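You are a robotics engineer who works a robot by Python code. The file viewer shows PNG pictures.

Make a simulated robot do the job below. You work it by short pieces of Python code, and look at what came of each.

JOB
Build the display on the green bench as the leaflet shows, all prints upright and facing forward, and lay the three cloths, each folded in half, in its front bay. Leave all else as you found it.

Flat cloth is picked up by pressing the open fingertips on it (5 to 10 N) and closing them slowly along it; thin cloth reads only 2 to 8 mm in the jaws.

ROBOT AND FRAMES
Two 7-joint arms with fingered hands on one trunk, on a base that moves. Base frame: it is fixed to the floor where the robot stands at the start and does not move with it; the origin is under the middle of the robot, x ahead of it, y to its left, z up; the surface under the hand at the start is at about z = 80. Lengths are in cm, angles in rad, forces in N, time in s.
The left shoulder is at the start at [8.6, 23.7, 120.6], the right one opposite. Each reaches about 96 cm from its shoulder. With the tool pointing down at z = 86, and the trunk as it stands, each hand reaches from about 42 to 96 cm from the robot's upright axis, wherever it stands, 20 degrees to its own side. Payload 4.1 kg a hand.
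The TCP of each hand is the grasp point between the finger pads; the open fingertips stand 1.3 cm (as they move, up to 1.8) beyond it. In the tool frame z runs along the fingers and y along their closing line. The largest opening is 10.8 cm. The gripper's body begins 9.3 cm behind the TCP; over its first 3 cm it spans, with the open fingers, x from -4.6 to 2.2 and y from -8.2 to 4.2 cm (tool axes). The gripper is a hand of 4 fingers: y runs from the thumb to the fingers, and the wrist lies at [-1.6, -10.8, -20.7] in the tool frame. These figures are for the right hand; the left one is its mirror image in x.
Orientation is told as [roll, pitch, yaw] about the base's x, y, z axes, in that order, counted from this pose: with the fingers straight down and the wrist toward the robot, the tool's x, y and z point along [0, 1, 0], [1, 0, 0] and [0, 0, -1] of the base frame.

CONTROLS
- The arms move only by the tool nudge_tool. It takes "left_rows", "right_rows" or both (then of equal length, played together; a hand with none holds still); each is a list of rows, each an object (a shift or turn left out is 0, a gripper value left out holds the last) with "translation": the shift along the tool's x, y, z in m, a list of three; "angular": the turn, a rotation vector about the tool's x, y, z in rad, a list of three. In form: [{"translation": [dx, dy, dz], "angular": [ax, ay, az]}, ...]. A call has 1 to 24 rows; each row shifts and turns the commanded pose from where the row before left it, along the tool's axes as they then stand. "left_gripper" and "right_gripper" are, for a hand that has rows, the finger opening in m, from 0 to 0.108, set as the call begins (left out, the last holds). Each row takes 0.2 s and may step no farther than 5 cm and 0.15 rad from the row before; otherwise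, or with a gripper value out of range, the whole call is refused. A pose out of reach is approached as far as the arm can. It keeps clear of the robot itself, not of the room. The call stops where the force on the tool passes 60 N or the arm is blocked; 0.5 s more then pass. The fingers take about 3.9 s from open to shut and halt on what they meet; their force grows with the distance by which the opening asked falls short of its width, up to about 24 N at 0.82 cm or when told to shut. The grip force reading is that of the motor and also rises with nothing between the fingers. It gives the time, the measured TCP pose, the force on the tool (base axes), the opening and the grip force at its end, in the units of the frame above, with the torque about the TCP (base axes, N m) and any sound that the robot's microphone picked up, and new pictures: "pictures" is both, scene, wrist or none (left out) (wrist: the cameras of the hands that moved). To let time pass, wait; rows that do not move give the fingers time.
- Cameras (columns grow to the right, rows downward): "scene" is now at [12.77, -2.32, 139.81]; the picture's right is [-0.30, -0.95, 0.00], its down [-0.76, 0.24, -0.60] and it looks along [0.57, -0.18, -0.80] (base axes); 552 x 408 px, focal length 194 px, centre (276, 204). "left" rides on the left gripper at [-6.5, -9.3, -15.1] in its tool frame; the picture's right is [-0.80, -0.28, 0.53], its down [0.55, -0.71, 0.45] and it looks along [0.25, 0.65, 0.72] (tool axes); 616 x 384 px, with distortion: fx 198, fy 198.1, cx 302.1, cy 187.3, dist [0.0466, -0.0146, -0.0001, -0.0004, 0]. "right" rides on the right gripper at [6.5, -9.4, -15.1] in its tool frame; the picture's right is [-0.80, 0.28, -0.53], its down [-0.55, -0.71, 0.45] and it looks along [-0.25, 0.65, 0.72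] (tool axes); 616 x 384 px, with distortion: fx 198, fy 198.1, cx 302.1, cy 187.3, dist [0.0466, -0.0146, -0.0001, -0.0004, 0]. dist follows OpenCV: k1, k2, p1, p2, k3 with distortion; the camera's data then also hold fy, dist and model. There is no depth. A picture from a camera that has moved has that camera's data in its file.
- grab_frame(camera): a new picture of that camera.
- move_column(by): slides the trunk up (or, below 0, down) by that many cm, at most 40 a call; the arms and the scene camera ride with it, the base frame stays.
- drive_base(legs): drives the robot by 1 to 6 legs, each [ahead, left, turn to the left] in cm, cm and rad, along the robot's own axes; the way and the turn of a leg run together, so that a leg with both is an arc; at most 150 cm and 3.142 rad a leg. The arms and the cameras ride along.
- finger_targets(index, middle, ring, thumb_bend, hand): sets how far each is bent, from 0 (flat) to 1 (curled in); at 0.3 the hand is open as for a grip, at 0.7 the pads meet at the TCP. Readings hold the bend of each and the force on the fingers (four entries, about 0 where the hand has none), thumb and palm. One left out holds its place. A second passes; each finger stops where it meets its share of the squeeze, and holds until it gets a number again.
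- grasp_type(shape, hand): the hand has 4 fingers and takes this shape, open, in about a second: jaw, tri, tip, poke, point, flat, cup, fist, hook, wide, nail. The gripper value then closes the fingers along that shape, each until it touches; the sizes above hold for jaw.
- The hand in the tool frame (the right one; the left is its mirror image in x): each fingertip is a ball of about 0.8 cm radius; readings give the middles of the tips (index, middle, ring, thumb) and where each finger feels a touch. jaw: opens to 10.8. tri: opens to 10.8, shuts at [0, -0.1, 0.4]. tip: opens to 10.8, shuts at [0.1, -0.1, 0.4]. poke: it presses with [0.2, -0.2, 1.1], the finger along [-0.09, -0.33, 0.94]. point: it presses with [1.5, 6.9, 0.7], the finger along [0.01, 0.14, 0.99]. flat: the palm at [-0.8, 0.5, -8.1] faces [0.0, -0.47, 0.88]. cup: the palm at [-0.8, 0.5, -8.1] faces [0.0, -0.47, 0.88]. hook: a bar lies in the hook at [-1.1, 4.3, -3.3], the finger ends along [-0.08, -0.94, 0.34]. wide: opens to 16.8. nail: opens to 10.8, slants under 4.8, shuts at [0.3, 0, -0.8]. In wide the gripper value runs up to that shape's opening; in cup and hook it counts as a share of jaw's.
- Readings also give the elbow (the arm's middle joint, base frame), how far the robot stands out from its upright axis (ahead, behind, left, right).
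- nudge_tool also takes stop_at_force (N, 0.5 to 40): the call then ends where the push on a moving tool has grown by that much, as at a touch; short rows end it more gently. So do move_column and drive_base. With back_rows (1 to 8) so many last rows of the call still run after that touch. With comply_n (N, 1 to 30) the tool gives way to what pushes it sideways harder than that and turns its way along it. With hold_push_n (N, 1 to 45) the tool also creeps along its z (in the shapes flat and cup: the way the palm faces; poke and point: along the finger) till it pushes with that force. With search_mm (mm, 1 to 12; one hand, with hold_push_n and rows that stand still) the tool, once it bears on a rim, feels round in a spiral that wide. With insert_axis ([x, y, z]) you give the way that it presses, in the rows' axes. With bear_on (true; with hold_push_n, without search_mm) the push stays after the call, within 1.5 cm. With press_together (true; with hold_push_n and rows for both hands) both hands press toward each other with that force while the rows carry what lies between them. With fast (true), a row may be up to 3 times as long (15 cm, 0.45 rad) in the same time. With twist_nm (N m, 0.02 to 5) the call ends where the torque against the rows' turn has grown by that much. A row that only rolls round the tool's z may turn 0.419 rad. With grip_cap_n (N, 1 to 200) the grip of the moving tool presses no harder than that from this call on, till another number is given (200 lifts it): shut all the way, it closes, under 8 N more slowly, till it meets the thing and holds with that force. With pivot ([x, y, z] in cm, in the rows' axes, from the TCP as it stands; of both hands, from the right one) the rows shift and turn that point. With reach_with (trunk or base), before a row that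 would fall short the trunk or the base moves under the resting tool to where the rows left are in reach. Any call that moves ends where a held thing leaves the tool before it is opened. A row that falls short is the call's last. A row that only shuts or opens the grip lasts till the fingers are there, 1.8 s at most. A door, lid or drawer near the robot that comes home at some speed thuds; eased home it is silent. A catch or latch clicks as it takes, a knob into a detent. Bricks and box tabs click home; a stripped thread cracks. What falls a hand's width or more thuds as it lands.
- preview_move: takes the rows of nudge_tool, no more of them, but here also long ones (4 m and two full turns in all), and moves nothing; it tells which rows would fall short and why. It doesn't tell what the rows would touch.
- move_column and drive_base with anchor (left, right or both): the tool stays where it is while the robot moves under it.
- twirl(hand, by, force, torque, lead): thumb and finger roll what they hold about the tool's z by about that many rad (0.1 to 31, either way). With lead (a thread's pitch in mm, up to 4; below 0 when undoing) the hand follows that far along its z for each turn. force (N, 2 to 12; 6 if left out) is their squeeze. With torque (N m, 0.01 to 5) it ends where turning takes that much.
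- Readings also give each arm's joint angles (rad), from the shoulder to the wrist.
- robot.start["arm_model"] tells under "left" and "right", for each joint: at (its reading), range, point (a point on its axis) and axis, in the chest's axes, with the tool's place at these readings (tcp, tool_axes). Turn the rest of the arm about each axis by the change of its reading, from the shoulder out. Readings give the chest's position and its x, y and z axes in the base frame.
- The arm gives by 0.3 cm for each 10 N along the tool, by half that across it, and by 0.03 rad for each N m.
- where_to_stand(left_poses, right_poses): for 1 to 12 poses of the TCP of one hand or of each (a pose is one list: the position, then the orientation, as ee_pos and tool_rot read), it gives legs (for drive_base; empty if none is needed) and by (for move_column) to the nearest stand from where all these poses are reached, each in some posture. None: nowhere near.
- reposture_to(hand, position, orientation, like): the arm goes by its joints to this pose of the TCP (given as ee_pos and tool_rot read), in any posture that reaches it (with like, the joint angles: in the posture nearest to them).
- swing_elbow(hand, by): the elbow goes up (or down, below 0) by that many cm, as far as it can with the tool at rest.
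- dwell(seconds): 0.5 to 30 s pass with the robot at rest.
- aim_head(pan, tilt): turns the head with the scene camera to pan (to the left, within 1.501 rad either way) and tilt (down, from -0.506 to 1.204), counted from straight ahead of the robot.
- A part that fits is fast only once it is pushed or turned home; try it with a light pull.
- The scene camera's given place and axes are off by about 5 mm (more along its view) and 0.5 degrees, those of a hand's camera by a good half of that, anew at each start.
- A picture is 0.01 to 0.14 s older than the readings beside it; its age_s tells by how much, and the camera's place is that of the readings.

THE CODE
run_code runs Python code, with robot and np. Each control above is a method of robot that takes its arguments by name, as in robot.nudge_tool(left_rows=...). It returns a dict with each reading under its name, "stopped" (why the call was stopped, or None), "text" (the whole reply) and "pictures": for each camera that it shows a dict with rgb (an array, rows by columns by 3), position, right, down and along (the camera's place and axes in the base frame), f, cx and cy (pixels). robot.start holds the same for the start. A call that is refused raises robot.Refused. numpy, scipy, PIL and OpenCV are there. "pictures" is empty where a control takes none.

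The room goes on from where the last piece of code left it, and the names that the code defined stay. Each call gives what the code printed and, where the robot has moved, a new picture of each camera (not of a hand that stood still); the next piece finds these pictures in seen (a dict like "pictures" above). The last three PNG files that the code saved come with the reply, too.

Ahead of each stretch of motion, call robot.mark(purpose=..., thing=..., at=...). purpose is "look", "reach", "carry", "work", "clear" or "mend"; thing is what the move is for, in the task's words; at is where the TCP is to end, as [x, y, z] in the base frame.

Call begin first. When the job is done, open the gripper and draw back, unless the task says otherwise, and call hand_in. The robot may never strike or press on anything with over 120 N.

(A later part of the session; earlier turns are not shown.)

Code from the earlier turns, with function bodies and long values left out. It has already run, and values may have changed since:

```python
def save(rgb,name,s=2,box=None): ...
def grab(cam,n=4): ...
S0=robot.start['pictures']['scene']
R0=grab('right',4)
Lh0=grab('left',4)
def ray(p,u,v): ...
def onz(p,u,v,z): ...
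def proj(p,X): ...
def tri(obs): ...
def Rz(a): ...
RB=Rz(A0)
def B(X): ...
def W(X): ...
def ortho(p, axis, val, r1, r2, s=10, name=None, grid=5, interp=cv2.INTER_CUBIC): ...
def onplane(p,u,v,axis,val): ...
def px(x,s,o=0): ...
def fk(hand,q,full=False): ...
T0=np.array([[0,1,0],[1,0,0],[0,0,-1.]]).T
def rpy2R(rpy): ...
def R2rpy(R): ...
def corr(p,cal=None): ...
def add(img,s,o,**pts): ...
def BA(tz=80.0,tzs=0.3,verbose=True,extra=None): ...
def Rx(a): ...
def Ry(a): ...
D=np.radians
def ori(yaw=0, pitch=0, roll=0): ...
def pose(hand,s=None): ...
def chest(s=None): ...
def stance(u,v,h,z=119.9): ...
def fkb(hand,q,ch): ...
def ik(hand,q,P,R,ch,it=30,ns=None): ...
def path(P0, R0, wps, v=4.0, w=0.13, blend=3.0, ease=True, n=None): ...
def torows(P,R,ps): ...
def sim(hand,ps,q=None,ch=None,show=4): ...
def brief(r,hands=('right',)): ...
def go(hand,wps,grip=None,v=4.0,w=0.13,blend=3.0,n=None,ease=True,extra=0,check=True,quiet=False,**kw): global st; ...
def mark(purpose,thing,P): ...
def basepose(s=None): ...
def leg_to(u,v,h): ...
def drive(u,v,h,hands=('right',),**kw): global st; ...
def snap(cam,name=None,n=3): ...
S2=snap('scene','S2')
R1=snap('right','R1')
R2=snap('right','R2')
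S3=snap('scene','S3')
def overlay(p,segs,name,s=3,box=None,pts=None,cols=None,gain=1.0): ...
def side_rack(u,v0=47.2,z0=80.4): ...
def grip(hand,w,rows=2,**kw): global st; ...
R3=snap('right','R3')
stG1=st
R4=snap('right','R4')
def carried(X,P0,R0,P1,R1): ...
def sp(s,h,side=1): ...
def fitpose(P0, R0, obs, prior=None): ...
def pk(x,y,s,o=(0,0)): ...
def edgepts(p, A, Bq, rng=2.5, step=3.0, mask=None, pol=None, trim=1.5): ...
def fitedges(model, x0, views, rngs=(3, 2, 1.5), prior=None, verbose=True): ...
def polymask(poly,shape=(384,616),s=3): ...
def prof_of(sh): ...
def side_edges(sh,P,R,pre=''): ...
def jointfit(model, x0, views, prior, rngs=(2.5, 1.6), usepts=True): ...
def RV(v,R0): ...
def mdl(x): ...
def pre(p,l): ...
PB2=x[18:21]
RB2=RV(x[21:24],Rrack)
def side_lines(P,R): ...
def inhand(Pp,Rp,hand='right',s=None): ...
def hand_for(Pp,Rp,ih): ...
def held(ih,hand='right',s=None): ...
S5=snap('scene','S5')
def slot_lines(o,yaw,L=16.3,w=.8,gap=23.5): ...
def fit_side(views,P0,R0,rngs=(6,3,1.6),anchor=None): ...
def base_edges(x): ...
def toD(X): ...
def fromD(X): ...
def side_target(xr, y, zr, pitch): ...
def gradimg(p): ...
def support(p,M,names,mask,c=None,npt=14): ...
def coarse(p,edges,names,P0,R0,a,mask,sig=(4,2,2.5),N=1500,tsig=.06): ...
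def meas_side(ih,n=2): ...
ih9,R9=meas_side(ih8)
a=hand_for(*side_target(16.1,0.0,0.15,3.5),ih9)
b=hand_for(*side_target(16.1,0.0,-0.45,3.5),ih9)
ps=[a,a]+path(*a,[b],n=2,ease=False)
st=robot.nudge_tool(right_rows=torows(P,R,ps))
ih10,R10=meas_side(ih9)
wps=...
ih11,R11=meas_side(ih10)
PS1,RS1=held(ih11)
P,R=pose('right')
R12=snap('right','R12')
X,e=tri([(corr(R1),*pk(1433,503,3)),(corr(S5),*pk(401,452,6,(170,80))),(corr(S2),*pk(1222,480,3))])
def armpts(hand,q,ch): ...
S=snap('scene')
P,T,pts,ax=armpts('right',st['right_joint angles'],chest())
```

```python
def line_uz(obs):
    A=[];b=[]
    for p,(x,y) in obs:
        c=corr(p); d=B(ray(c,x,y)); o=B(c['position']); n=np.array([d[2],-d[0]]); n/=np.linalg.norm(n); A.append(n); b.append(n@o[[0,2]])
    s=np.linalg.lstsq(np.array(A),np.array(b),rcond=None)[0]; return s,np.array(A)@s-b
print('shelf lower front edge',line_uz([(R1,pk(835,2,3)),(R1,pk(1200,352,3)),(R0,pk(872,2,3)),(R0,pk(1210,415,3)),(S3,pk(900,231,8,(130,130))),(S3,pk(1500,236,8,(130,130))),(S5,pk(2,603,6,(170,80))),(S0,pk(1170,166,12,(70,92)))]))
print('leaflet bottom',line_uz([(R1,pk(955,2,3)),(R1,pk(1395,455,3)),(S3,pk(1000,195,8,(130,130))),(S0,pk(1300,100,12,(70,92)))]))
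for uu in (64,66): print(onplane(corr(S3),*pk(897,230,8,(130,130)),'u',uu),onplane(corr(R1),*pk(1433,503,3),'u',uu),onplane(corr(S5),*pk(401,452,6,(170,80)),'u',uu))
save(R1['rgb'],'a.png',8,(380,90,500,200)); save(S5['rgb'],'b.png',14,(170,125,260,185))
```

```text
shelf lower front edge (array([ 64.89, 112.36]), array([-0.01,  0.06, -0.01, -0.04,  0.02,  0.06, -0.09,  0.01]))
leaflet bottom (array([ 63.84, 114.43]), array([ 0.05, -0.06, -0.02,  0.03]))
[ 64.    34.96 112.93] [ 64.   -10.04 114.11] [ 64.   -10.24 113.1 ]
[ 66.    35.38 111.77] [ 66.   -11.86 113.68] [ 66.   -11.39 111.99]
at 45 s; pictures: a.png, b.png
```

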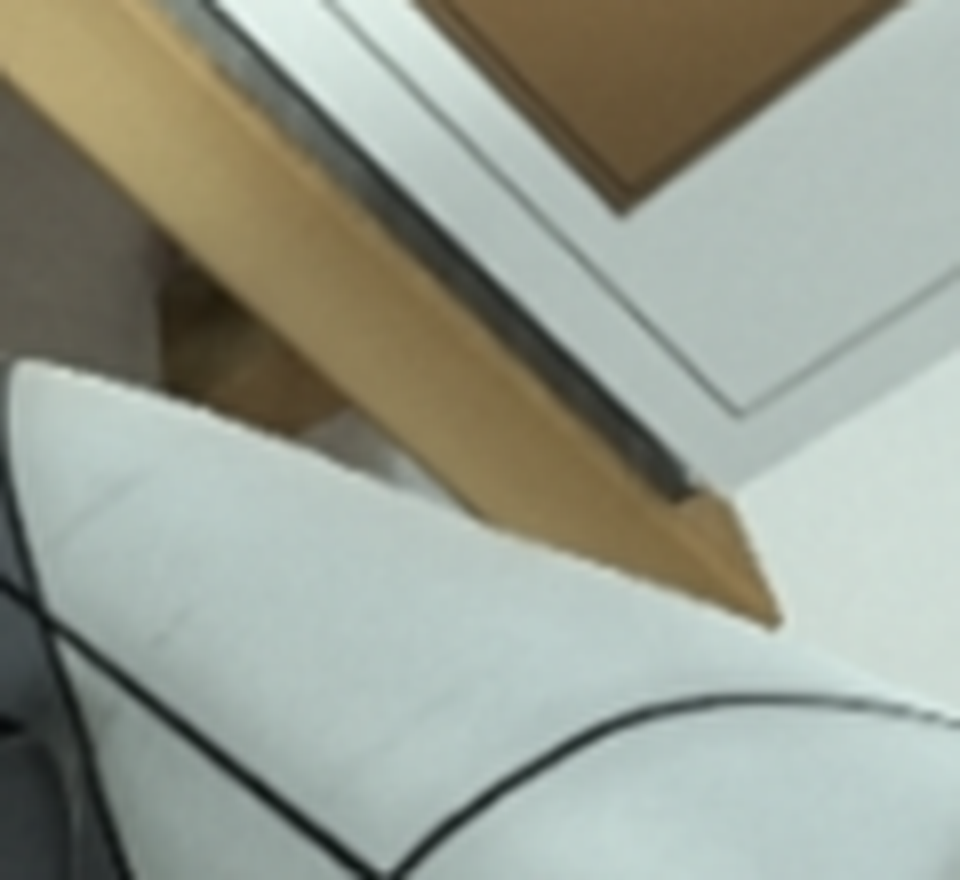

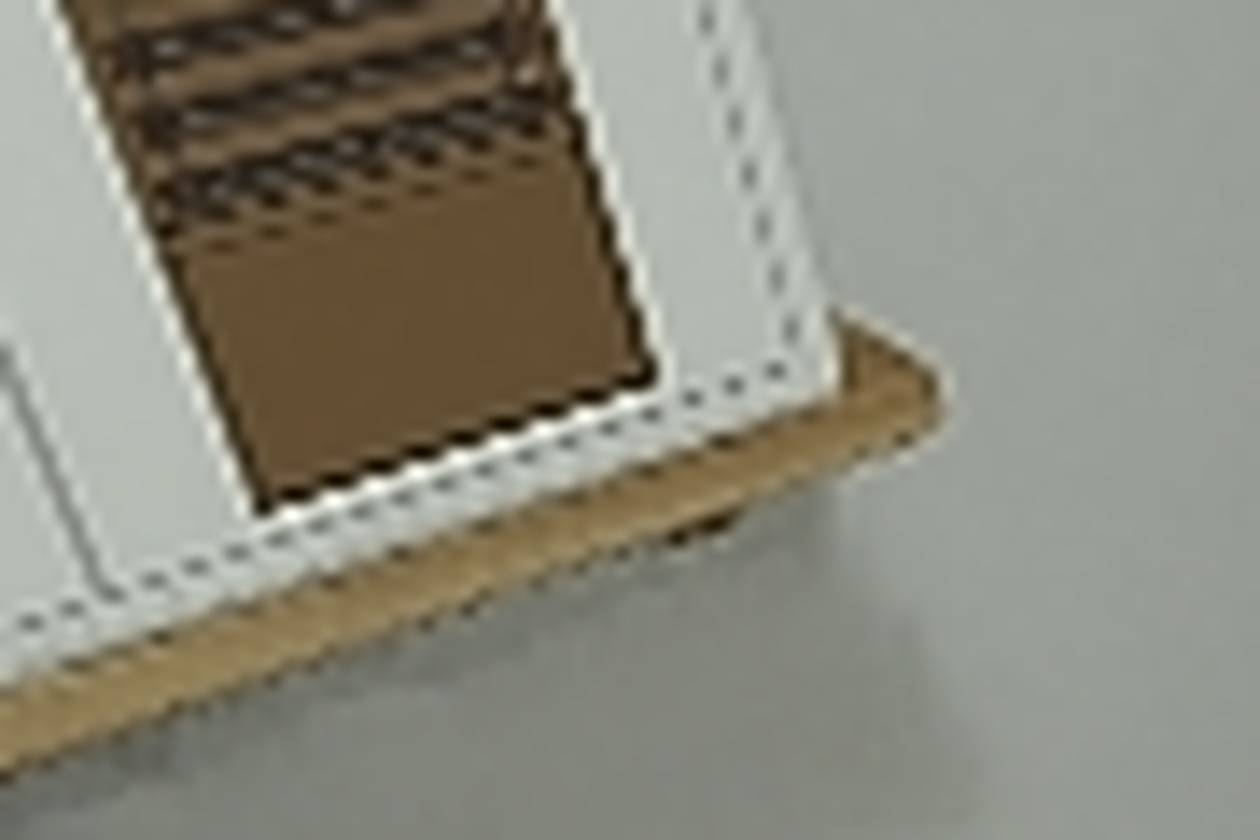

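```python
OB={'table':((29.5,-57.6,76),(74.6,74,80)),'wall':((76.4,-200,0),(99,200,250)),'rwall':((-200,-99,0),(99,-60,250)),
'shelf':((64,-11,112.3),(77,35.5,116)),'leaflet':((64.5,-9,114),(77,34,125)),'leaflet2':((68,-9,125),(77,34,150)),'brk1':((68,-7,103),(77,-3,112)),'brk2':((68,28,103),(77,32,112)),
'coasters':((60.5,16,80),(73.5,42.5,90.8)),'sign':((70,-17,80),(73.5,11,85.5))}
OBD={'base':((-18.5,-3.1,-3.4),(17.6,26.6,0))}
def add_side_obs(n,y):
    OBD[n+'a']=((0,y-.3,0),(16.2,y+.3,2.8)); OBD[n+'b']=((3,y-.3,0),(16.2,y+.3,8.8)); OBD[n+'c']=((7.2,y-.3,0),(16.2,y+.3,14.7)); OBD[n+'d']=((11.5,y-.3,0),(16.2,y+.3,27.9))
add_side_obs('sR',0)
def spheres(hand,q,ch,op=2.2):
    P,T,pts,ax=fkb(hand,q,ch); m=1 if hand=='right' else -1; S=[]
    a6=ax[5]*(1 if hand=='right' else SG6L)
    for t in (-6.5,-3,0.3): S.append(('wrist',pts[5]+t*a6,5.1))
    for t in np.linspace(0,1,5): S.append(('fore',pts[4]*(1-t)+(pts[5]-7*a6)*t,4.4))
    S.append(('elbow',pts[3],7.5)); S.append(('upper',(pts[3]+pts[2])/2,6.5))
    f=lambda x,y,z:P+T@[m*x,y,z]
    S+=[('hand',f(-1.4,-6.8,-15.5),4.2),('cam',f(6.8,-9.8,-15.6),2.3),('thumb',f(0,-4.5-op*.1,-8),2.3),('thumb',f(0,-3.3-op*.25,-4),1.3),('ttip',f(0,-.85-op/2,.3),.8)]
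    for x in (.9,-1.2,-3.3):
        S+=[('hand',f(x,-1.5,-11.5),2.2),('mcp',f(x,2.9,-8.3),1.4),('pip',f(x,3.45+op*.16,-3.4),1.0),('tip',f(x*.9,.8+op/2,.35),.8)]
    return S
SG6L=-1
def boxd(X,b): return np.linalg.norm(np.maximum(np.maximum(np.array(b[0])-X,X-np.array(b[1])),0))
def clear(hand,ps,q=None,ch=None,op=2.2,lim=3,show=0,skip=()):
    q=np.array(st[hand+'_joint angles'] if q is None else q); ch=ch or chest(); best={}; worst=0
    for i,(P,R) in enumerate(ps):
        q,e1,e2=ik(hand,q,P,R,ch); worst=max(worst,e1)
        if show and (i%show==show-1 or i==len(ps)-1): print(i,P.round(1),q,'elb',fkb(hand,q,ch)[2][3].round(0),'err %.1f'%e1)
        for nm,X,r_ in spheres(hand,q,ch,op):
            XD=toD(X)
            for k,b,Y in [(k,b,X) for k,b in OB.items()]+[(k,b,XD) for k,b in OBD.items()]:
                d=boxd(Y,b)-r_
                if d<lim and k not in skip and d<best.get((nm,k),(9,))[0]: best[(nm,k)]=(round(float(d),1),i)
    print('rows',len(ps),'ikerr %.1f'%worst,sorted(best.items(),key=lambda a:a[1])[:10]); return q
Rg=ori(0,0,45); G2=np.array([71.07,55.5,89.7])
for Rg_,lab in ((ori(0,0,45),'45'),(ori(-4,0,45),'45y'),(ori(-4,0,55),'55y')):
    pre=G2-7.5*Rg_[:,2]
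    wps=[((56,-25,101),Rz(D(-50))@Rg_),((58,3,101),Rz(D(-8))@Rg_),((60,38,100),Rg_),(pre+[-2,-1,1],Rg_),(pre,Rg_),(G2,Rg_),(G2+[0,0,4],Rg_),(G2+[-6,0,7.5],Rg_)]
    print(lab); clear('right',path(*pose('right'),wps,v=3,blend=1.5),show=8,op=1.8)
```

```text
45
7 [ 55.3 -29.3 100.3] [ 0.65  2.   -1.06  2.07 -2.64  0.46 -0.55] elb [ 10. -35. 134.] err 0.0
15 [ 57.4  -5.8 101. ] [ 0.79  1.72 -0.99  2.1  -2.06  0.37 -1.47] elb [ 18. -36. 127.] err 0.0
23 [ 58.8  17.7 100.6] [ 1.01  1.14 -0.97  2.11 -2.24  0.78 -1.42] elb [ 35. -28. 116.] err 0.0
31 [62.  40.5 99.1] [ 1.2   0.54 -1.05  1.76 -2.44  0.97 -1.34] elb [ 47.  -8. 111.] err 0.0
39 [71.1 55.5 91.7] [ 1.29  0.08 -1.11  0.95 -2.39  0.65 -1.58] elb [ 47.  10. 110.] err 0.0
43 [65.1 55.5 97.2] [ 1.32  0.16 -1.09  1.29 -2.49  0.88 -1.37] elb [ 48.   7. 112.] err 0.0
rows 44 ikerr 0.1 [(('wrist', 'shelf'), (-4.7, 35)), (('fore', 'shelf'), (-4.4, 35)), (('wrist', 'leaflet'), (-3.3, 35)), (('fore', 'leaflet'), (-3.0, 35)), (('wrist', 'brk2'), (-2.4, 36)), (('fore', 'brk2'), (-2.1, 36)), (('pip', 'wall'), (0.6, 39)), (('mcp', 'wall'), (1.0, 37)), (('mcp', 'brk2'), (1.6, 32)), (('hand', 'shelf'), (2.3, 34))]
45y
7 [ 55.3 -29.3 100.3] [ 0.18  2.01 -0.59  2.09 -2.67  0.54 -0.42] elb [ 11. -34. 135.] err 0.0
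15 [ 57.4  -5.9 101. ] [ 0.42  1.64 -0.53  2.13 -2.13  0.54 -1.42] elb [ 17. -37. 123.] err 0.0
23 [ 58.8  17.6 100.6] [ 0.81  1.03 -0.7   2.14 -2.29  0.99 -1.48] elb [ 34. -27. 110.] err 0.0
31 [61.9 40.4 99.1] [ 1.06  0.45 -0.88  1.8  -2.55  1.14 -1.42] elb [ 45.  -7. 106.] err 0.0
39 [71.1 55.5 91.7] [ 1.19  0.03 -0.93  1.01 -2.6   0.78 -1.58] elb [ 45.  10. 106.] err 0.0
43 [65.1 55.5 97.2] [ 1.2   0.09 -0.92  1.32 -2.66  1.03 -1.43] elb [ 46.   8. 107.] err 0.0
rows 44 ikerr 0.0 [(('wrist', 'shelf'), (-3.5, 36)), (('fore', 'shelf'), (-3.1, 36)), (('wrist', 'leaflet'), (-2.1, 35)), (('fore', 'leaflet'), (-1.9, 35)), (('wrist', 'brk2'), (-0.8, 36)), (('fore', 'brk2'), (-0.5, 36)), (('pip', 'wall'), (0.7, 39)), (('mcp', 'wall'), (1.4, 39)), (('mcp', 'brk2'), (1.9, 32)), (('tip', 'wall'), (2.8, 39))]
55y
7 [ 55.2 -29.4 100.3] [ 2.15  2.09 -2.53  2.08 -2.83  0.51 -0.5 ] elb [  7. -36. 129.] err 0.0
15 [ 57.4  -6.  101. ] [ 0.65  1.73 -0.88  2.17 -2.51  0.31 -0.9 ] elb [ 17. -36. 127.] err 0.0
23 [ 58.8  17.4 100.6] [ 0.95  1.18 -0.98  2.16 -2.44  0.66 -1.14] elb [ 33. -29. 116.] err 0.0
31 [61.7 40.1 99. ] [ 1.12  0.57 -1.05  1.84 -2.61  0.9  -1.12] elb [ 46. -10. 109.] err 0.0
39 [71.1 55.5 91.7] [ 1.25  0.11 -1.14  1.04 -2.6   0.56 -1.26] elb [ 47.   8. 108.] err 0.0
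43 [65.1 55.5 97.2] [ 1.25  0.18 -1.09  1.37 -2.68  0.83 -1.13] elb [ 47.   5. 109.] err 0.0
rows 44 ikerr 0.8 [(('wrist', 'shelf'), (-1.3, 35)), (('fore', 'shelf'), (-1.1, 35)), (('wrist', 'brk2'), (-0.5, 37)), (('fore', 'brk2'), (-0.2, 37)), (('wrist', 'leaflet'), (0.3, 35)), (('fore', 'leaflet'), (0.6, 35)), (('pip', 'wall'), (0.8, 39)), (('hand', 'coasters'), (1.4, 38)), (('mcp', 'wall'), (1.5, 39)), (('mcp', 'coasters'), (1.9, 37))]
at 45 s; pictures: none, as the robot has not moved
```

```python
qb=np.array(stG1['right_joint angles'])
def minclear(hand,q,ch,op,skip=('pip','mcp','tip','ttip')):
    b=(99,)
    for nm,X,r_ in spheres(hand,q,ch,op):
        if nm in skip: continue
        for k,bx in OB.items():
            d=boxd(X,bx)-r_
            if d<b[0]: b=(round(float(d),1),nm,k)
    return b
for sv in (25,35,45):
  for roll,G in ((20,(55.3,91.5)),(30,(55.5,90.5)),(45,(55.5,89.7)),(45,(58.5,95)),(65,(57.5,93)),(80,(59.5,95))):
    ch=stance(2,sv,0); Rg_=ori(-3,0,roll); G=np.array([71.07,*G]); out=[]
    q=np.array([0.98,.96,-.75,2.15,-2.2,1.3,-1.6]); P,R,_,_=fkb('right',q,ch)
    for P,R in path(P,R,[(G-6.5*Rg_[:,2],Rg_)]): q,_,_=ik('right',q,P,R,ch)
    for Pq in (G-6.5*Rg_[:,2],G,G+[0,0,4]):
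        q,e,_=ik('right',q,Pq,Rg_,ch); out.append(minclear('right',q,ch,1.8))
    print(sv,roll,G,out,q.round(1))
```

```text
25 20 [71.07 55.3  91.5 ] [(-0.9, 'fore', 'shelf'), (-0.2, 'fore', 'shelf'), (-0.3, 'fore', 'shelf')] [ 1.5 -0.1 -0.9  0.8 -2.5  1.1 -1.8]
25 30 [71.07 55.5  90.5 ] [(-2.7, 'fore', 'shelf'), (-1.4, 'fore', 'shelf'), (-2.5, 'fore', 'shelf')] [ 1.3 -0.  -0.9  0.9 -2.5  1.  -1.7]
25 45 [71.07 55.5  89.7 ] [(-3.1, 'wrist', 'shelf'), (1.0, 'wrist', 'brk2'), (-2.1, 'wrist', 'shelf')] [ 1.2  0.  -0.9  1.  -2.6  0.8 -1.6]
25 45 [71.07 58.5  95.  ] [(-5.1, 'wrist', 'shelf'), (-1.5, 'fore', 'shelf'), (-2.4, 'fore', 'shelf')] [ 1.3 -0.  -0.8  1.  -2.5  0.9 -1.6]
25 65 [71.07 57.5  93.  ] [(-1.0, 'wrist', 'brk2'), (-0.3, 'wrist', 'brk2'), (-0.3, 'wrist', 'brk2')] [ 1.1  0.  -0.8  1.1 -2.6  0.5 -1.5]
25 80 [71.07 59.5  95.  ] [(0.4, 'wrist', 'brk2'), (1.2, 'wrist', 'coasters'), (0.1, 'wrist', 'brk2')] [ 1.  -0.  -0.8  1.  -2.6  0.3 -1.5]
35 20 [71.07 55.3  91.5 ] [(-1.2, 'fore', 'shelf'), (-0.4, 'fore', 'shelf'), (-0.6, 'fore', 'shelf')] [ 1.3  0.2 -1.   1.2 -2.4  1.2 -1.8]
35 30 [71.07 55.5  90.5 ] [(-2.7, 'fore', 'shelf'), (-1.4, 'fore', 'shelf'), (-2.7, 'fore', 'shelf')] [ 1.2  0.2 -0.9  1.2 -2.5  1.1 -1.7]
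35 45 [71.07 55.5  89.7 ] [(-2.8, 'wrist', 'shelf'), (0.9, 'wrist', 'brk2'), (-2.0, 'wrist', 'shelf')] [ 1.1  0.3 -0.9  1.3 -2.5  0.9 -1.7]
35 45 [71.07 58.5  95.  ] [(-5.1, 'wrist', 'shelf'), (-1.3, 'fore', 'shelf'), (-2.6, 'fore', 'shelf')] [ 1.2  0.2 -0.8  1.3 -2.5  0.9 -1.6]
35 65 [71.07 57.5  93.  ] [(-1.0, 'wrist', 'brk2'), (-0.3, 'wrist', 'brk2'), (-0.5, 'wrist', 'brk2')] [ 1.   0.2 -0.8  1.3 -2.5  0.6 -1.6]
35 80 [71.07 59.5  95.  ] [(1.0, 'wrist', 'brk2'), (1.3, 'wrist', 'coasters'), (0.2, 'wrist', 'brk2')] [ 0.9  0.2 -0.7  1.2 -2.4  0.3 -1.6]
45 20 [71.07 55.3  91.5 ] [(-1.3, 'fore', 'shelf'), (-0.5, 'fore', 'shelf'), (-0.5, 'fore', 'shelf')] [ 1.2  0.4 -1.   1.4 -2.4  1.2 -1.8]
45 30 [71.07 55.5  90.5 ] [(-3.0, 'wrist', 'shelf'), (-1.0, 'fore', 'shelf'), (-2.6, 'fore', 'shelf')] [ 1.1  0.5 -0.9  1.5 -2.4  1.1 -1.8]
45 45 [71.07 55.5  89.7 ] [(-2.3, 'wrist', 'shelf'), (0.6, 'wrist', 'brk2'), (-1.7, 'wrist', 'shelf')] [ 1.   0.5 -0.8  1.5 -2.4  0.8 -1.8]
45 45 [71.07 58.5  95.  ] [(-5.1, 'wrist', 'shelf'), (-0.7, 'fore', 'shelf'), (-2.3, 'fore', 'shelf')] [ 1.1  0.4 -0.8  1.5 -2.4  0.9 -1.7]
45 65 [71.07 57.5  93.  ] [(-0.8, 'wrist', 'brk2'), (0.0, 'wrist', 'brk2'), (-0.5, 'wrist', 'brk2')] [ 0.9  0.5 -0.8  1.5 -2.3  0.6 -1.7]
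45 80 [71.07 59.5  95.  ] [(1.2, 'wrist', 'coasters'), (-0.5, 'wrist', 'coasters'), (1.2, 'wrist', 'brk2')] [ 0.8  0.4 -0.7  1.4 -2.1  0.3 -1.9]
at 45 s; pictures: none, as the robot has not moved
```

```python
def ori2(yaw,roll,pitch): return Rz(D(yaw))@Rx(D(roll))@Ry(-D(pitch))@T0
dz=np.array([0,.707,-.707]); G2=np.array([71.07,55.5,89.7])
for pit,roll in ((12,45),(16,45),(14,52)):
    Rg_=ori2(0,roll,pit); pre=G2-7.5*dz
    wps=[((56,-25,101),Rz(D(-50))@Rg_),((60,3,101),Rz(D(-8))@Rg_),((62,38,99),Rg_),(pre+[-3,-1,.5],Rg_),(pre,Rg_),(G2,Rg_),(G2+[0,0,3.5],Rg_),(G2+[-8,0,7],ori2(0,roll,0))]
    print(pit,roll); clear('right',path(*pose('right'),wps,v=2,blend=1.5),show=12,op=2)
```

```text
12 45
11 [ 55.4 -28.2 100.5] [ 0.24  1.96 -0.61  2.2  -2.83  0.78 -0.36] elb [ 12. -35. 133.] err 0.0
23 [ 58.9  -4.8 101. ] [ 0.52  1.59 -0.62  2.24 -2.54  0.67 -1.09] elb [ 19. -37. 122.] err 0.0
35 [ 60.9  18.8 100.1] [ 0.86  0.99 -0.8   2.19 -2.59  1.03 -1.3 ] elb [ 36. -26. 110.] err 0.0
47 [64.  41.8 97.8] [ 1.06  0.4  -0.95  1.8  -2.8   1.15 -1.3 ] elb [ 45.  -5. 105.] err 0.0
59 [70.3 55.5 93.5] [ 1.34  0.09 -1.2   1.15 -2.75  0.83 -1.14] elb [ 47.  10. 111.] err 0.0
64 [63.1 55.5 96.7] [ 1.37  0.18 -1.19  1.35 -2.5   0.89 -1.23] elb [ 48.   7. 113.] err 0.0
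rows 65 ikerr 0.3 [(('wrist', 'shelf'), (-0.8, 53)), (('fore', 'shelf'), (-0.5, 53)), (('wrist', 'leaflet'), (0.4, 53)), (('fore', 'leaflet'), (0.6, 53)), (('pip', 'wall'), (1.3, 54)), (('mcp', 'brk2'), (2.0, 47)), (('pip', 'brk2'), (2.3, 43)), (('tip', 'wall'), (2.7, 57)), (('mcp', 'wall'), (2.8, 54))]
16 45
11 [ 55.4 -28.2 100.5] [-0.55  1.87  0.23  2.18 -2.83  0.89 -0.44] elb [ 11. -36. 130.] err 0.0
23 [ 58.9  -4.8 101. ] [ 0.3   1.46 -0.33  2.27 -2.57  0.8  -1.19] elb [ 17. -37. 116.] err 0.0
35 [ 60.9  18.8 100.1] [ 0.72  0.88 -0.64  2.23 -2.68  1.13 -1.4 ] elb [ 34. -24. 104.] err 0.0
47 [64.  41.8 97.8] [ 1.33  0.47 -1.27  1.82 -2.83  1.15 -0.89] elb [ 49.  -4. 115.] err 0.0
59 [70.3 55.5 93.5] [ 1.53  0.09 -1.48  1.16 -2.73  0.83 -0.78] elb [ 48.  12. 118.] err 0.0
64 [63.1 55.5 96.7] [ 1.6   0.2  -1.48  1.34 -2.4   0.74 -0.95] elb [ 49.   8. 122.] err 0.0
rows 65 ikerr 0.4 [(('wrist', 'shelf'), (1.6, 53)), (('pip', 'wall'), (1.6, 54)), (('fore', 'shelf'), (2.0, 53)), (('pip', 'brk2'), (2.5, 43)), (('mcp', 'brk2'), (2.5, 47)), (('tip', 'wall'), (2.7, 54)), (('wrist', 'leaflet'), (2.9, 53))]
14 52
11 [ 55.4 -28.2 100.5] [-0.56  1.65  0.32  2.16 -2.82  0.81 -0.59] elb [  7. -37. 124.] err 0.0
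23 [ 58.9  -4.8 101. ] [ 0.25  1.49 -0.34  2.24 -2.61  0.64 -1.07] elb [ 16. -37. 117.] err 0.0
35 [ 60.9  18.8 100.1] [ 0.69  0.93 -0.65  2.2  -2.66  0.97 -1.31] elb [ 33. -26. 105.] err 0.0
47 [64.  41.8 97.8] [ 1.5   0.51 -1.48  1.82 -2.82  1.   -0.57] elb [ 49.  -4. 121.] err 0.4
59 [70.3 55.5 93.5] [ 1.85 -0.02 -1.99  1.17 -2.73  0.66 -0.03] elb [ 46.  18. 126.] err 0.0
64 [63.1 55.5 96.7] [ 1.95  0.1  -1.95  1.41 -2.69  0.53 -0.02] elb [ 46.  16. 132.] err 0.0
rows 65 ikerr 1.0 [(('pip', 'wall'), (1.5, 57)), (('hand', 'coasters'), (2.1, 56)), (('pip', 'brk2'), (2.3, 43)), (('mcp', 'brk2'), (2.3, 47)), (('mcp', 'coasters'), (2.7, 56)), (('tip', 'wall'), (2.7, 57))]
at 45 s; pictures: none, as the robot has not moved
```

```python
P,R=pose('right')
for sv,pit,roll in ((36,12,50),(36,14,50),(38,14,48)):
    ch=stance(2,sv,0); Rg_=ori2(0,roll,pit); pre=G2-7.5*dz
    wps=[((57,-14,101),Rz(D(-50))@Rg_),((60,14,101),Rz(D(-8))@Rg_),((63,40,98.5),Rg_),(pre+[-3,-1,.5],Rg_),(pre,Rg_),(G2,Rg_),(G2+[0,0,3.5],Rg_),(G2+[-8,0,7],ori2(0,roll,0))]
    print(sv,pit,roll); clear('right',path(P+[0,sv-25,0],R,wps,v=2,blend=1.5),ch=ch,show=10,op=2)
```

```text
36 12 50
9 [ 55.5 -21.1  99.9] [ 0.11  1.95 -0.52  2.11 -2.83  0.75 -0.26] elb [ 12. -24. 133.] err 0.6
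19 [ 58.3  -1.5 101. ] [ 0.07  1.63 -0.21  2.22 -2.65  0.66 -0.91] elb [ 13. -26. 122.] err 0.0
29 [ 60.5  18.3 100.6] [ 0.59  1.27 -0.6   2.16 -2.42  0.68 -1.39] elb [ 25. -22. 112.] err 0.0
39 [62.8 38.  98.7] [ 0.82  0.75 -0.76  2.05 -2.65  0.99 -1.4 ] elb [ 38.  -8. 103.] err 0.0
49 [71.1 52.8 92.4] [ 0.95  0.34 -0.88  1.51 -2.82  0.82 -1.43] elb [ 43.   7. 101.] err 0.0
58 [63.1 55.5 96.7] [ 1.27  0.48 -1.2   1.66 -2.53  0.8  -1.15] elb [ 48.   6. 113.] err 0.0
rows 59 ikerr 0.6 [(('wrist', 'shelf'), (0.1, 47)), (('fore', 'shelf'), (0.4, 47)), (('pip', 'wall'), (1.1, 51)), (('wrist', 'leaflet'), (1.7, 47)), (('pip', 'brk2'), (1.9, 37)), (('fore', 'leaflet'), (1.9, 47)), (('mcp', 'brk2'), (2.3, 41)), (('mcp', 'wall'), (2.5, 51)), (('tip', 'wall'), (2.5, 51)), (('wrist', 'brk2'), (2.6, 48))]
36 14 50
9 [ 55.5 -21.1  99.9] [-0.63  1.75  0.32  2.08 -2.83  0.8  -0.46] elb [  8. -26. 127.] err 0.0
19 [ 58.3  -1.5 101. ] [ 0.06  1.6  -0.18  2.24 -2.69  0.71 -0.89] elb [ 13. -26. 121.] err 0.0
29 [ 60.5  18.3 100.6] [ 0.57  1.26 -0.57  2.19 -2.49  0.72 -1.35] elb [ 25. -22. 112.] err 0.0
39 [62.8 38.  98.7] [ 0.8   0.73 -0.75  2.07 -2.71  1.02 -1.38] elb [ 38.  -8. 103.] err 0.0
49 [71.1 52.8 92.4] [ 1.08  0.4  -1.04  1.52 -2.83  0.82 -1.22] elb [ 46.   6. 105.] err 0.3
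58 [63.1 55.5 96.7] [ 1.41  0.5  -1.36  1.66 -2.54  0.74 -0.96] elb [ 49.   7. 118.] err 0.0
rows 59 ikerr 1.1 [(('wrist', 'shelf'), (-2.7, 51)), (('fore', 'shelf'), (-2.5, 51)), (('mcp', 'wall'), (-1.4, 51)), (('pip', 'wall'), (-1.0, 50)), (('tip', 'wall'), (-0.8, 50)), (('wrist', 'leaflet'), (-0.7, 51)), (('fore', 'leaflet'), (-0.5, 51)), (('wrist', 'brk2'), (0.9, 51)), (('fore', 'brk2'), (1.3, 51)), (('ttip', 'wall'), (1.5, 51))]
38 14 48
9 [ 55.8 -19.2 100.1] [ 0.08  1.95 -0.48  2.1  -2.83  0.76 -0.3 ] elb [ 12. -22. 133.] err 0.5
19 [ 58.5   0.4 101. ] [ 0.08  1.63 -0.22  2.21 -2.63  0.65 -0.97] elb [ 13. -24. 122.] err 0.0
29 [ 60.7  20.2 100.4] [ 0.58  1.25 -0.58  2.18 -2.46  0.74 -1.4 ] elb [ 25. -20. 112.] err 0.0
39 [63.1 39.9 98.4] [ 0.81  0.73 -0.75  2.05 -2.69  1.03 -1.42] elb [ 38.  -6. 103.] err 0.0
49 [71.1 54.2 91. ] [ 1.14  0.42 -1.14  1.5  -2.82  0.81 -1.15] elb [ 46.   8. 107.] err 0.4
57 [63.1 55.5 96.7] [ 1.42  0.54 -1.38  1.69 -2.51  0.74 -0.98] elb [ 49.   7. 119.] err 0.0
rows 58 ikerr 2.0 [(('pip', 'wall'), (-0.7, 50)), (('tip', 'wall'), (0.5, 50)), (('wrist', 'shelf'), (0.6, 46)), (('fore', 'shelf'), (0.7, 50)), (('mcp', 'wall'), (0.9, 50)), (('pip', 'brk2'), (2.0, 36)), (('wrist', 'leaflet'), (2.0, 46)), (('fore', 'leaflet'), (2.0, 50)), (('mcp', 'brk2'), (2.4, 40))]
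at 45 s; pictures: none, as the robot has not moved
```

```python
def flip(q):
    q=np.array(q,float); q[4]+=np.pi*(1 if q[4]<0 else -1); q[5]*=-1; q[6]+=np.pi*(1 if q[6]<0 else -1); return q
ch=chest()
qf=flip([1.0,.8,-.85,2.05,-2.45,1.05,-1.4]); 
Pm=np.array([58,32,100.]); 
for pit,roll in ((6,45),(8,50),(10,45)):
    Rg_=ori2(0,roll,pit); pre=G2-7.5*dz
    q,e,_=ik('right',qf,Pm,Rg_,ch); print(q,e)
    wps=[(pre+[-3,-2,.5],Rg_),(pre,Rg_),(G2,Rg_),(G2+[0,0,3.5],Rg_),(G2+[-8,0,7],ori2(0,roll,0)),((58,42,100.5),ori2(0,roll,0)),((58,3,100.5),ori2(-8,roll,0)),((58,-18,100),ori2(-60,roll,0)),((61.5,-28,95),ori2(-93,roll+5,0)),((61.5,-28,90),ori2(-93,roll+5,0))]
    clear('right',path(Pm,Rg_,wps,v=2,blend=1.5),q=q,show=8,op=2)
q1,_,_=ik('right',qf,Pm,ori2(0,45,8),ch); q0=np.array(st['right_joint angles'])
for t in np.linspace(0,1,11):
    q=q0*(1-t)+q1*t; print(round(t,1),fkb('right',q,ch)[0],minclear('right',q,ch,2,()))
```

```text
[ 0.81  0.57 -1.04  2.25  0.24 -1.26  1.93] 5.6194191506208845e-05
7 [65.1 43.5 96.8] [ 0.94  0.3  -1.1   1.8   0.2  -1.11  1.92] elb [43. -2. 99.] err 0.0
15 [71.1 54.8 90.5] [ 1.03 -0.01 -1.14  1.19  0.15 -0.81  1.94] elb [ 42.  10. 100.] err 0.0
23 [62.2 53.2 97.4] [ 1.03  0.1  -1.11  1.64  0.28 -1.12  1.92] elb [ 43.   6. 101.] err 0.0
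31 [ 58.   38.5 100.5] [ 0.89  0.42 -1.03  2.13  0.34 -1.29  1.9 ] elb [ 42.  -8. 100.] err 0.0
39 [ 58.   22.7 100.5] [ 0.71  0.8  -0.87  2.35  0.47 -1.17  1.84] elb [ 35. -22. 101.] err 0.0
47 [ 58.    6.9 100.5] [ 0.46  1.21 -0.64  2.39  0.68 -0.84  1.72] elb [ 23. -33. 109.] err 0.0
55 [ 58.   -8.9 100.2] [ 0.05  1.33 -0.32  2.41  0.41 -0.96  2.09] elb [ 13. -36. 110.] err 0.0
63 [ 60.  -23.8  97.1] [ 0.04  1.14 -0.31  2.24  0.09 -1.42  2.46] elb [ 13. -34. 103.] err 0.0
69 [ 61.5 -28.   90. ] [ 0.08  0.99 -0.41  2.01 -0.1  -1.46  2.61] elb [ 15. -30.  98.] err 0.0
rows 70 ikerr 0.0 [(('pip', 'wall'), (0.9, 13)), (('mcp', 'brk2'), (1.7, 6)), (('mcp', 'wall'), (1.9, 13)), (('wrist', 'shelf'), (2.5, 12)), (('tip', 'coasters'), (2.6, 8)), (('tip', 'wall'), (2.7, 13))]
[ 0.73  0.55 -1.01  2.24  0.14 -1.2   1.95] 0.0008589790266679054
7 [65.1 43.5 96.8] [ 0.86  0.27 -1.07  1.79  0.1  -1.05  1.95] elb [41. -2. 97.] err 0.0
15 [71.1 54.8 90.5] [ 0.96 -0.03 -1.1   1.18  0.02 -0.75  2.  ] elb [41. 10. 98.] err 0.0
23 [62.2 53.2 97.4] [ 0.97  0.1  -1.09  1.64  0.23 -1.05  1.93] elb [42.  5. 99.] err 0.0
31 [ 58.   38.5 100.5] [ 0.83  0.42 -1.01  2.13  0.3  -1.21  1.91] elb [40. -8. 98.] err 0.0
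39 [ 58.   22.7 100.5] [ 0.65  0.8  -0.85  2.35  0.44 -1.07  1.85] elb [ 33. -22. 100.] err 0.0
47 [ 58.    6.9 100.5] [ 0.41  1.21 -0.63  2.37  0.66 -0.73  1.75] elb [ 22. -33. 108.] err 0.0
55 [ 58.   -8.9 100.2] [-0.02  1.27 -0.27  2.39  0.36 -0.89  2.1 ] elb [ 12. -35. 108.] err 0.0
63 [ 60.  -23.8  97.1] [-0.01  1.04 -0.24  2.22 -0.02 -1.36  2.43] elb [ 12. -32. 100.] err 0.0
69 [ 61.5 -28.   90. ] [ 0.03  0.89 -0.33  1.99 -0.23 -1.38  2.58] elb [ 13. -28.  95.] err 0.0
rows 70 ikerr 0.0 [(('pip', 'wall'), (1.1, 16)), (('mcp', 'brk2'), (1.9, 5)), (('mcp', 'wall'), (2.2, 13)), (('hand', 'coasters'), (2.4, 15)), (('tip', 'coasters'), (2.5, 8)), (('tip', 'wall'), (2.7, 16))]
[ 0.79  0.55 -1.06  2.25  0.13 -1.3   1.96] 0.0013326809676933193
7 [65.1 43.5 96.8] [ 0.92  0.28 -1.11  1.8   0.1  -1.14  1.97] elb [42. -2. 99.] err 0.0
15 [71.1 54.8 90.5] [ 1.02 -0.03 -1.16  1.18  0.03 -0.84  2.02] elb [ 42.  10. 100.] err 0.0
23 [62.2 53.2 97.4] [ 1.03  0.1  -1.12  1.64  0.28 -1.12  1.92] elb [ 43.   6. 101.] err 0.0
31 [ 58.   38.5 100.5] [ 0.9   0.43 -1.04  2.13  0.34 -1.29  1.91] elb [ 42.  -8. 100.] err 0.0
39 [ 58.   22.7 100.5] [ 0.71  0.8  -0.88  2.35  0.47 -1.17  1.84] elb [ 35. -22. 101.] err 0.0
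47 [ 58.    6.9 100.5] [ 0.46  1.22 -0.65  2.39  0.68 -0.83  1.72] elb [ 23. -33. 109.] err 0.0
55 [ 58.   -8.9 100.2] [ 0.06  1.33 -0.33  2.4   0.4  -0.96  2.1 ] elb [ 13. -36. 110.] err 0.0
63 [ 60.  -23.8  97.1] [ 0.05  1.15 -0.31  2.24  0.09 -1.42  2.46] elb [ 13. -34. 104.] err 0.0
69 [ 61.5 -28.   90. ] [ 0.09  1.   -0.41  2.01 -0.1  -1.46  2.61] elb [ 15. -31.  99.] err 0.0
rows 70 ikerr 0.0 [(('pip', 'wall'), (1.2, 13)), (('mcp', 'brk2'), (2.0, 6)), (('mcp', 'wall'), (2.5, 13)), (('tip', 'coasters'), (2.7, 8)), (('tip', 'wall'), (2.7, 16))]
0.0 [ 51.46 -49.53  97.47] (5.9, 'pip', 'rwall')
0.1 [ 53.9  -36.5   90.09] (6.1, 'tip', 'table')
0.2 [ 56.51 -22.82  88.43] (3.7, 'pip', 'table')
0.3 [ 58.86 -10.95  91.2 ] (6.3, 'pip', 'table')
0.4 [60.89 -2.08 96.18] (8.0, 'ttip', 'brk1')
0.5 [ 62.74   3.98 101.14] (6.6, 'ttip', 'brk1')
0.6 [ 64.42   8.44 104.51] (1.8, 'pip', 'shelf')
0.7 [ 65.6   12.81 105.63] (-0.2, 'pip', 'shelf')
0.8 [ 65.51  18.21 104.74] (-0.3, 'mcp', 'shelf')
0.9 [ 63.21  24.88 102.57] (1.5, 'mcp', 'shelf')
1.0 [ 58.  32. 100.] (5.6, 'mcp', 'shelf')
at 45 s; pictures: none, as the robot has not moved
```

```python
def jclear(q0,q1,ch,hand='right'):
    out=[]
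    for t in np.linspace(0,1,21):
        q=q0*(1-t)+q1*t; P=fkb(hand,q,ch)[0]; b=minclear(hand,q,ch,2,())
        d=min(boxd(toD(X),bx)-r_ for nm,X,r_ in spheres(hand,q,ch) for bx in OBD.values())
        out.append((P,b,d))
    print('  zmin %.1f umax %.1f'%(min(o[0][2] for o in out),max(o[0][0] for o in out)),min(o[1] for o in out),'disp %.1f'%min(o[2] for o in out))
P,R=pose('right'); Rg_=ori2(0,45,7)
for A_,Ra in (((46,-38,107),Rz(D(15))@R),((48,-30,108),Rz(D(25))@R),((47,-40,104),Rz(D(10))@R)):
    q0=np.array(st['right_joint angles'])
    for p_,r_ in path(P,R,[(A_,Ra)]): q0,e,_=ik('right',q0,p_,r_,ch)
    for E in ((52,40,103),(55,42,101),(50,45,104)):
        q1,e1,_=ik('right',qf,np.array(E,float),Rg_,ch); print(A_,E,q0,q1,round(e,1),round(e1,1)); jclear(q0,q1,ch)
```

```text
(46, -38, 107) (52, 40, 103) [ 0.88  2.3  -1.34  2.23 -2.76  0.58 -0.2 ] [ 1.06  0.44 -1.28  2.29  0.17 -1.47  2.24] 0.0 0.0
  zmin 101.7 umax 60.1 (0.4, 'tip', 'shelf') disp 13.7
(46, -38, 107) (55, 42, 101) [ 0.88  2.3  -1.34  2.23 -2.76  0.58 -0.2 ] [ 0.96  0.35 -1.2   2.15  0.14 -1.41  2.1 ] 0.0 0.0
  zmin 101.0 umax 63.3 (-1.0, 'pip', 'shelf') disp 13.1
(46, -38, 107) (50, 45, 104) [ 0.88  2.3  -1.34  2.23 -2.76  0.58 -0.2 ] [ 1.17  0.32 -1.33  2.23  0.19 -1.54  2.33] 0.0 0.0
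  zmin 101.9 umax 60.3 (0.3, 'tip', 'shelf') disp 13.9
(48, -30, 108) (52, 40, 103) [ 1.16  2.28 -1.47  2.32 -2.62  0.58 -0.47] [ 1.06  0.44 -1.28  2.29  0.17 -1.47  2.24] 0.0 0.0
  zmin 103.0 umax 59.2 (1.4, 'tip', 'shelf') disp 18.4
(48, -30, 108) (55, 42, 101) [ 1.16  2.28 -1.47  2.32 -2.62  0.58 -0.47] [ 0.96  0.35 -1.2   2.15  0.14 -1.41  2.1 ] 0.0 0.0
  zmin 101.0 umax 62.3 (-0.8, 'tip', 'shelf') disp 16.3
(48, -30, 108) (50, 45, 104) [ 1.16  2.28 -1.47  2.32 -2.62  0.58 -0.47] [ 1.17  0.32 -1.33  2.23  0.19 -1.54  2.33] 0.0 0.0
  zmin 104.0 umax 59.1 (1.6, 'tip', 'shelf') disp 18.6
(47, -40, 104) (52, 40, 103) [ 1.06  2.2  -1.53  2.18 -2.78  0.7  -0.21] [ 1.06  0.44 -1.28  2.29  0.17 -1.47  2.24] 0.0 0.0
  zmin 98.9 umax 59.1 (1.4, 'tip', 'shelf') disp 11.1
(47, -40, 104) (55, 42, 101) [ 1.06  2.2  -1.53  2.18 -2.78  0.7  -0.21] [ 0.96  0.35 -1.2   2.15  0.14 -1.41  2.1 ] 0.0 0.0
  zmin 98.5 umax 62.2 (-0.8, 'tip', 'shelf') disp 10.6
(47, -40, 104) (50, 45, 104) [ 1.06  2.2  -1.53  2.18 -2.78  0.7  -0.21] [ 1.17  0.32 -1.33  2.23  0.19 -1.54  2.33] 0.0 0.0
  zmin 99.1 umax 59.1 (1.4, 'tip', 'shelf') disp 11.4
at 45 s; pictures: none, as the robot has not moved
```

```python
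res=[]
for A_,ya in (((44,-42,101),5),((42,-40,102),10),((40,-38,104),15),((44,-34,102),20)):
    Ra=Rz(D(ya))@R; q0=np.array(st['right_joint angles'])
    for p_,r_ in path(P,R,[(A_,Ra)]): q0,e,_=ik('right',q0,p_,r_,ch)
    for E in ((48,44,98),(46,46,100),(51,42,97)):
        q1,e1,_=ik('right',qf,np.array(E,float),Rg_,ch); print(A_,E,q0,q1,round(e,1),round(e1,1)); jclear(q0,q1,ch)
```

```text
(44, -42, 101) (48, 44, 98) [ 1.68  2.3  -2.1   2.17 -2.8   0.78 -0.4 ] [ 1.    0.8  -0.99  2.05  1.05 -1.05  1.62] 0.0 23.2
  zmin 97.8 umax 72.0 (-2.3, 'thumb', 'shelf') disp 13.8
(44, -42, 101) (46, 46, 100) [ 1.68  2.3  -2.1   2.17 -2.8   0.78 -0.4 ] [ 1.    0.8  -0.85  2.05  1.27 -1.05  1.46] 0.0 24.8
  zmin 101.0 umax 72.8 (-2.3, 'thumb', 'leaflet') disp 13.8
(44, -42, 101) (51, 42, 97) [ 1.68  2.3  -2.1   2.17 -2.8   0.78 -0.4 ] [ 0.96  0.37 -1.37  2.19  0.02 -1.41  2.25] 0.0 0.0
  zmin 97.0 umax 57.9 (4.4, 'tip', 'shelf') disp 11.8
(42, -40, 102) (48, 44, 98) [ 1.77  2.46 -2.12  2.2  -2.7   0.68 -0.66] [ 1.    0.8  -0.99  2.05  1.05 -1.05  1.62] 0.0 23.2
  zmin 97.8 umax 72.7 (-2.3, 'thumb', 'shelf') disp 15.3
(42, -40, 102) (46, 46, 100) [ 1.77  2.46 -2.12  2.2  -2.7   0.68 -0.66] [ 1.    0.8  -0.85  2.05  1.27 -1.05  1.46] 0.0 24.8
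  zmin 102.0 umax 73.3 (-2.3, 'thumb', 'leaflet') disp 15.3
(42, -40, 102) (51, 42, 97) [ 1.77  2.46 -2.12  2.2  -2.7   0.68 -0.66] [ 0.96  0.37 -1.37  2.19  0.02 -1.41  2.25] 0.0 0.0
  zmin 97.0 umax 59.9 (2.2, 'tip', 'shelf') disp 15.3
(40, -38, 104) (48, 44, 98) [ 1.61  2.52 -1.98  2.24 -2.61  0.54 -0.74] [ 1.    0.8  -0.99  2.05  1.05 -1.05  1.62] 0.0 23.2
  zmin 97.8 umax 72.7 (-2.3, 'thumb', 'shelf') disp 17.3
(40, -38, 104) (46, 46, 100) [ 1.61  2.52 -1.98  2.24 -2.61  0.54 -0.74] [ 1.    0.8  -0.85  2.05  1.27 -1.05  1.46] 0.0 24.8
  zmin 103.1 umax 73.3 (-2.3, 'thumb', 'leaflet') disp 17.3
(40, -38, 104) (51, 42, 97) [ 1.61  2.52 -1.98  2.24 -2.61  0.54 -0.74] [ 0.96  0.37 -1.37  2.19  0.02 -1.41  2.25] 0.0 0.0
  zmin 97.0 umax 60.7 (1.3, 'tip', 'shelf') disp 16.8
(44, -34, 102) (48, 44, 98) [ 1.75  2.41 -2.11  2.27 -2.72  0.61 -0.67] [ 1.    0.8  -0.99  2.05  1.05 -1.05  1.62] 0.0 23.2
  zmin 97.8 umax 72.0 (-2.3, 'thumb', 'shelf') disp 15.3
(44, -34, 102) (46, 46, 100) [ 1.75  2.41 -2.11  2.27 -2.72  0.61 -0.67] [ 1.    0.8  -0.85  2.05  1.27 -1.05  1.46] 0.0 24.8
  zmin 102.0 umax 72.6 (-2.3, 'thumb', 'leaflet') disp 15.3
(44, -34, 102) (51, 42, 97) [ 1.75  2.41 -2.11  2.27 -2.72  0.61 -0.67] [ 0.96  0.37 -1.37  2.19  0.02 -1.41  2.25] 0.0 0.0
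  zmin 97.0 umax 58.7 (2.9, 'tip', 'shelf') disp 15.3
at 45 s; pictures: none, as the robot has not moved
```

```python
qf=np.array([0.96,0.37,-1.2,2.15,0.1,-1.4,2.1])
for A_ in ((54,0,101),(55,12,100),(55,24,100)):
    q0=np.array(st['right_joint angles']); Ra=ori2(-20 if A_[1]<5 else 0,45,0)
    for p_,r_ in path(P,R,[((55,-25,101),ori2(-55,45,0)),(A_,Ra)]): q0,e,_=ik('right',q0,p_,r_,ch)
    for E in ((53,42,98),(57,43,98),(51,45,98)):
        q1,e1,_=ik('right',qf,np.array(E,float),Rg_,ch); print(A_,E,q0,q1,round(e,1),round(e1,1)); jclear(q0,q1,ch)
q0=np.array(st['right_joint angles'])
for E in ((53,42,98),(51,45,98)):
    q1,e1,_=ik('right',qf,np.array(E,float),Rg_,ch); print('direct',E,q1); jclear(q0,q1,ch)
```

```text
(54, 0, 101) (53, 42, 98) [ 0.52  1.6  -0.61  2.28 -2.23  0.62 -1.31] [ 0.91  0.34 -1.26  2.16  0.05 -1.4   2.12] 0.0 0.0
  zmin 98.0 umax 61.3 (-0.3, 'tip', 'shelf') disp 10.9
(54, 0, 101) (57, 43, 98) [ 0.52  1.6  -0.61  2.28 -2.23  0.62 -1.31] [ 0.94  0.34 -1.22  2.04  0.1  -1.3   2.1 ] 0.0 0.0
  zmin 98.0 umax 64.3 (-1.0, 'pip', 'shelf') disp 11.7
(54, 0, 101) (51, 45, 98) [ 0.52  1.6  -0.61  2.28 -2.23  0.62 -1.31] [ 0.92  0.26 -1.29  2.13  0.02 -1.46  2.15] 0.0 0.0
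  zmin 98.0 umax 60.9 (0.2, 'tip', 'shelf') disp 10.7
(55, 12, 100) (53, 42, 98) [ 0.77  1.29 -0.81  2.14 -2.01  0.64 -1.75] [ 0.91  0.34 -1.26  2.16  0.05 -1.4   2.12] 0.0 0.0
  zmin 98.0 umax 60.5 (0.7, 'tip', 'shelf') disp 12.4
(55, 12, 100) (57, 43, 98) [ 0.77  1.29 -0.81  2.14 -2.01  0.64 -1.75] [ 0.94  0.34 -1.22  2.04  0.1  -1.3   2.1 ] 0.0 0.0
  zmin 98.0 umax 63.4 (-1.0, 'pip', 'shelf') disp 13.2
(55, 12, 100) (51, 45, 98) [ 0.77  1.29 -0.81  2.14 -2.01  0.64 -1.75] [ 0.92  0.26 -1.29  2.13  0.02 -1.46  2.15] 0.0 0.0
  zmin 98.0 umax 60.0 (1.4, 'tip', 'shelf') disp 12.5
(55, 24, 100) (53, 42, 98) [ 0.91  0.94 -0.83  2.17 -2.31  0.98 -1.47] [ 0.91  0.34 -1.26  2.16  0.05 -1.4   2.12] 0.0 0.0
  zmin 98.0 umax 55.6 (4.7, 'pip', 'shelf') disp 13.9
(55, 24, 100) (57, 43, 98) [ 0.91  0.94 -0.83  2.17 -2.31  0.98 -1.47] [ 0.94  0.34 -1.22  2.04  0.1  -1.3   2.1 ] 0.0 0.0
  zmin 98.0 umax 59.0 (2.2, 'pip', 'shelf') disp 14.6
(55, 24, 100) (51, 45, 98) [ 0.91  0.94 -0.83  2.17 -2.31  0.98 -1.47] [ 0.92  0.26 -1.29  2.13  0.02 -1.46  2.15] 0.0 0.0
  zmin 98.0 umax 55.0 (7.0, 'tip', 'coasters') disp 14.2
direct (53, 42, 98) [ 0.91  0.34 -1.26  2.16  0.05 -1.4   2.12]
  zmin 86.6 umax 64.5 (2.0, 'pip', 'table') disp -0.9
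direct (51, 45, 98) [ 0.92  0.26 -1.29  2.13  0.02 -1.46  2.15]
  zmin 86.2 umax 64.2 (1.5, 'pip', 'table') disp -1.0
at 45 s; pictures: none, as the robot has not moved
```

```python
mark('reach','second stepped side',G2)
P,R=pose('right')
go('right',[((53,-40,100),Rz(D(12))@R),((56,-20,101),ori2(-50,45,0)),((57,5,101),ori2(-12,45,0)),((55,27,100),ori2(0,45,0))],v=4.8,w=.14,blend=5)
q0=np.array(st['right_joint angles']); E=np.array([54,44,98.])
q1,e1,_=ik('right',flip(q0),E,Rg_,chest()); print(q1,e1); jclear(q0,q1,chest())
```

```text
t 50.0 stopped: None | base [10.88, 22.6, -0.35]
right P [ 54.94  26.98 100.25] z_t [-0.    0.71 -0.7 ] y_t [ 1.  0. -0.] F [-3.3  1.9  2.2] M [-0.1  -0.26 -0.53] w 2.26 gf 0.0
   q [1.005, 0.897, -0.916, 2.182, -2.37, 1.002, -1.347] elb [ 40. -22. 111.] ff [0.0, 0.0, 0.1, 0.0, 0.1, 0.0]
  > right joints allow a turn about the tool's z of: [5.411, -2.793]
[ 1.    0.34 -1.32  2.1   0.08 -1.36  2.22] 0.00041842969538717753
  zmin 98.0 umax 55.1 (6.0, 'tip', 'coasters') disp 17.0
at 50 s; pictures: scene, right
```

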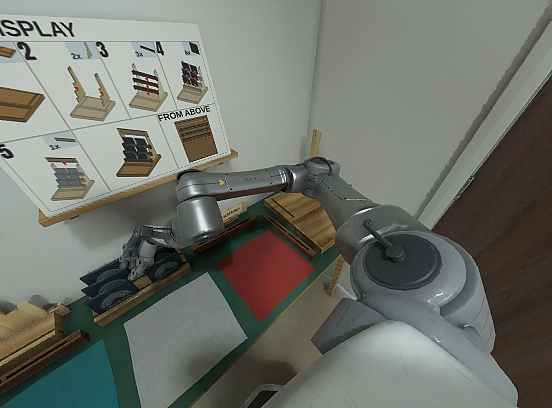

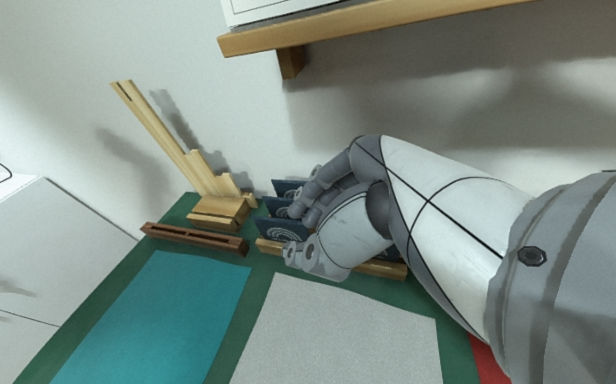

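```python
R13=snap('right','R13')
st=robot.reposture_to(hand='right',position=[float(a) for a in W(E)],orientation=[float(a) for a in R2rpy(RB@Rg_)],like=[float(a) for a in q1]); brief(st)
R14=snap('right','R14'); S=snap('scene')
P,T,pts,ax=armpts('right',st['right_joint angles'],chest())
overlay(S,[[pts[5]-12*ax[5],pts[5]],[pts[5],pts[5]+12*ax[5]],[pts[3],pts[4],pts[5]]],'a.png',5,(0,150,330,400),cols=[(255,0,0),(0,255,0),(255,0,255)])
overlay(R14,side_lines(PB2,RB2),'b.png',4,(60,20,460,340),cols=[(255,0,0),(0,0,255)])
print(onplane(corr(R13),283,80,'u',70),onplane(corr(R13),293,80,'u',72))
print(B(tri([(corr(R13),283,80),(corr(R1),*pk(162,395,8,(380,90)))])[0]))
```

```text
t 54.1 stopped: None | base [10.88, 22.6, -0.35]
right P [54.   43.95 97.95] z_t [ 0.12  0.7  -0.7 ] y_t [ 0.99 -0.09  0.09] F [-0.8 -0.2  2.9] M [-0.04  0.22  0.08] w 2.26 gf 0.1
   q [0.981, 0.335, -1.306, 2.114, 0.068, -1.382, 2.194] elb [ 43.  -3. 101.] ff [0.0, 0.1, 0.0, 0.1, 0.0, 0.1]
[ 70.    32.25 108.54] [ 72.    31.8  107.83]
[ 31.93  14.28 121.15]
at 54 s; pictures: scene, right, a.png, b.png
```

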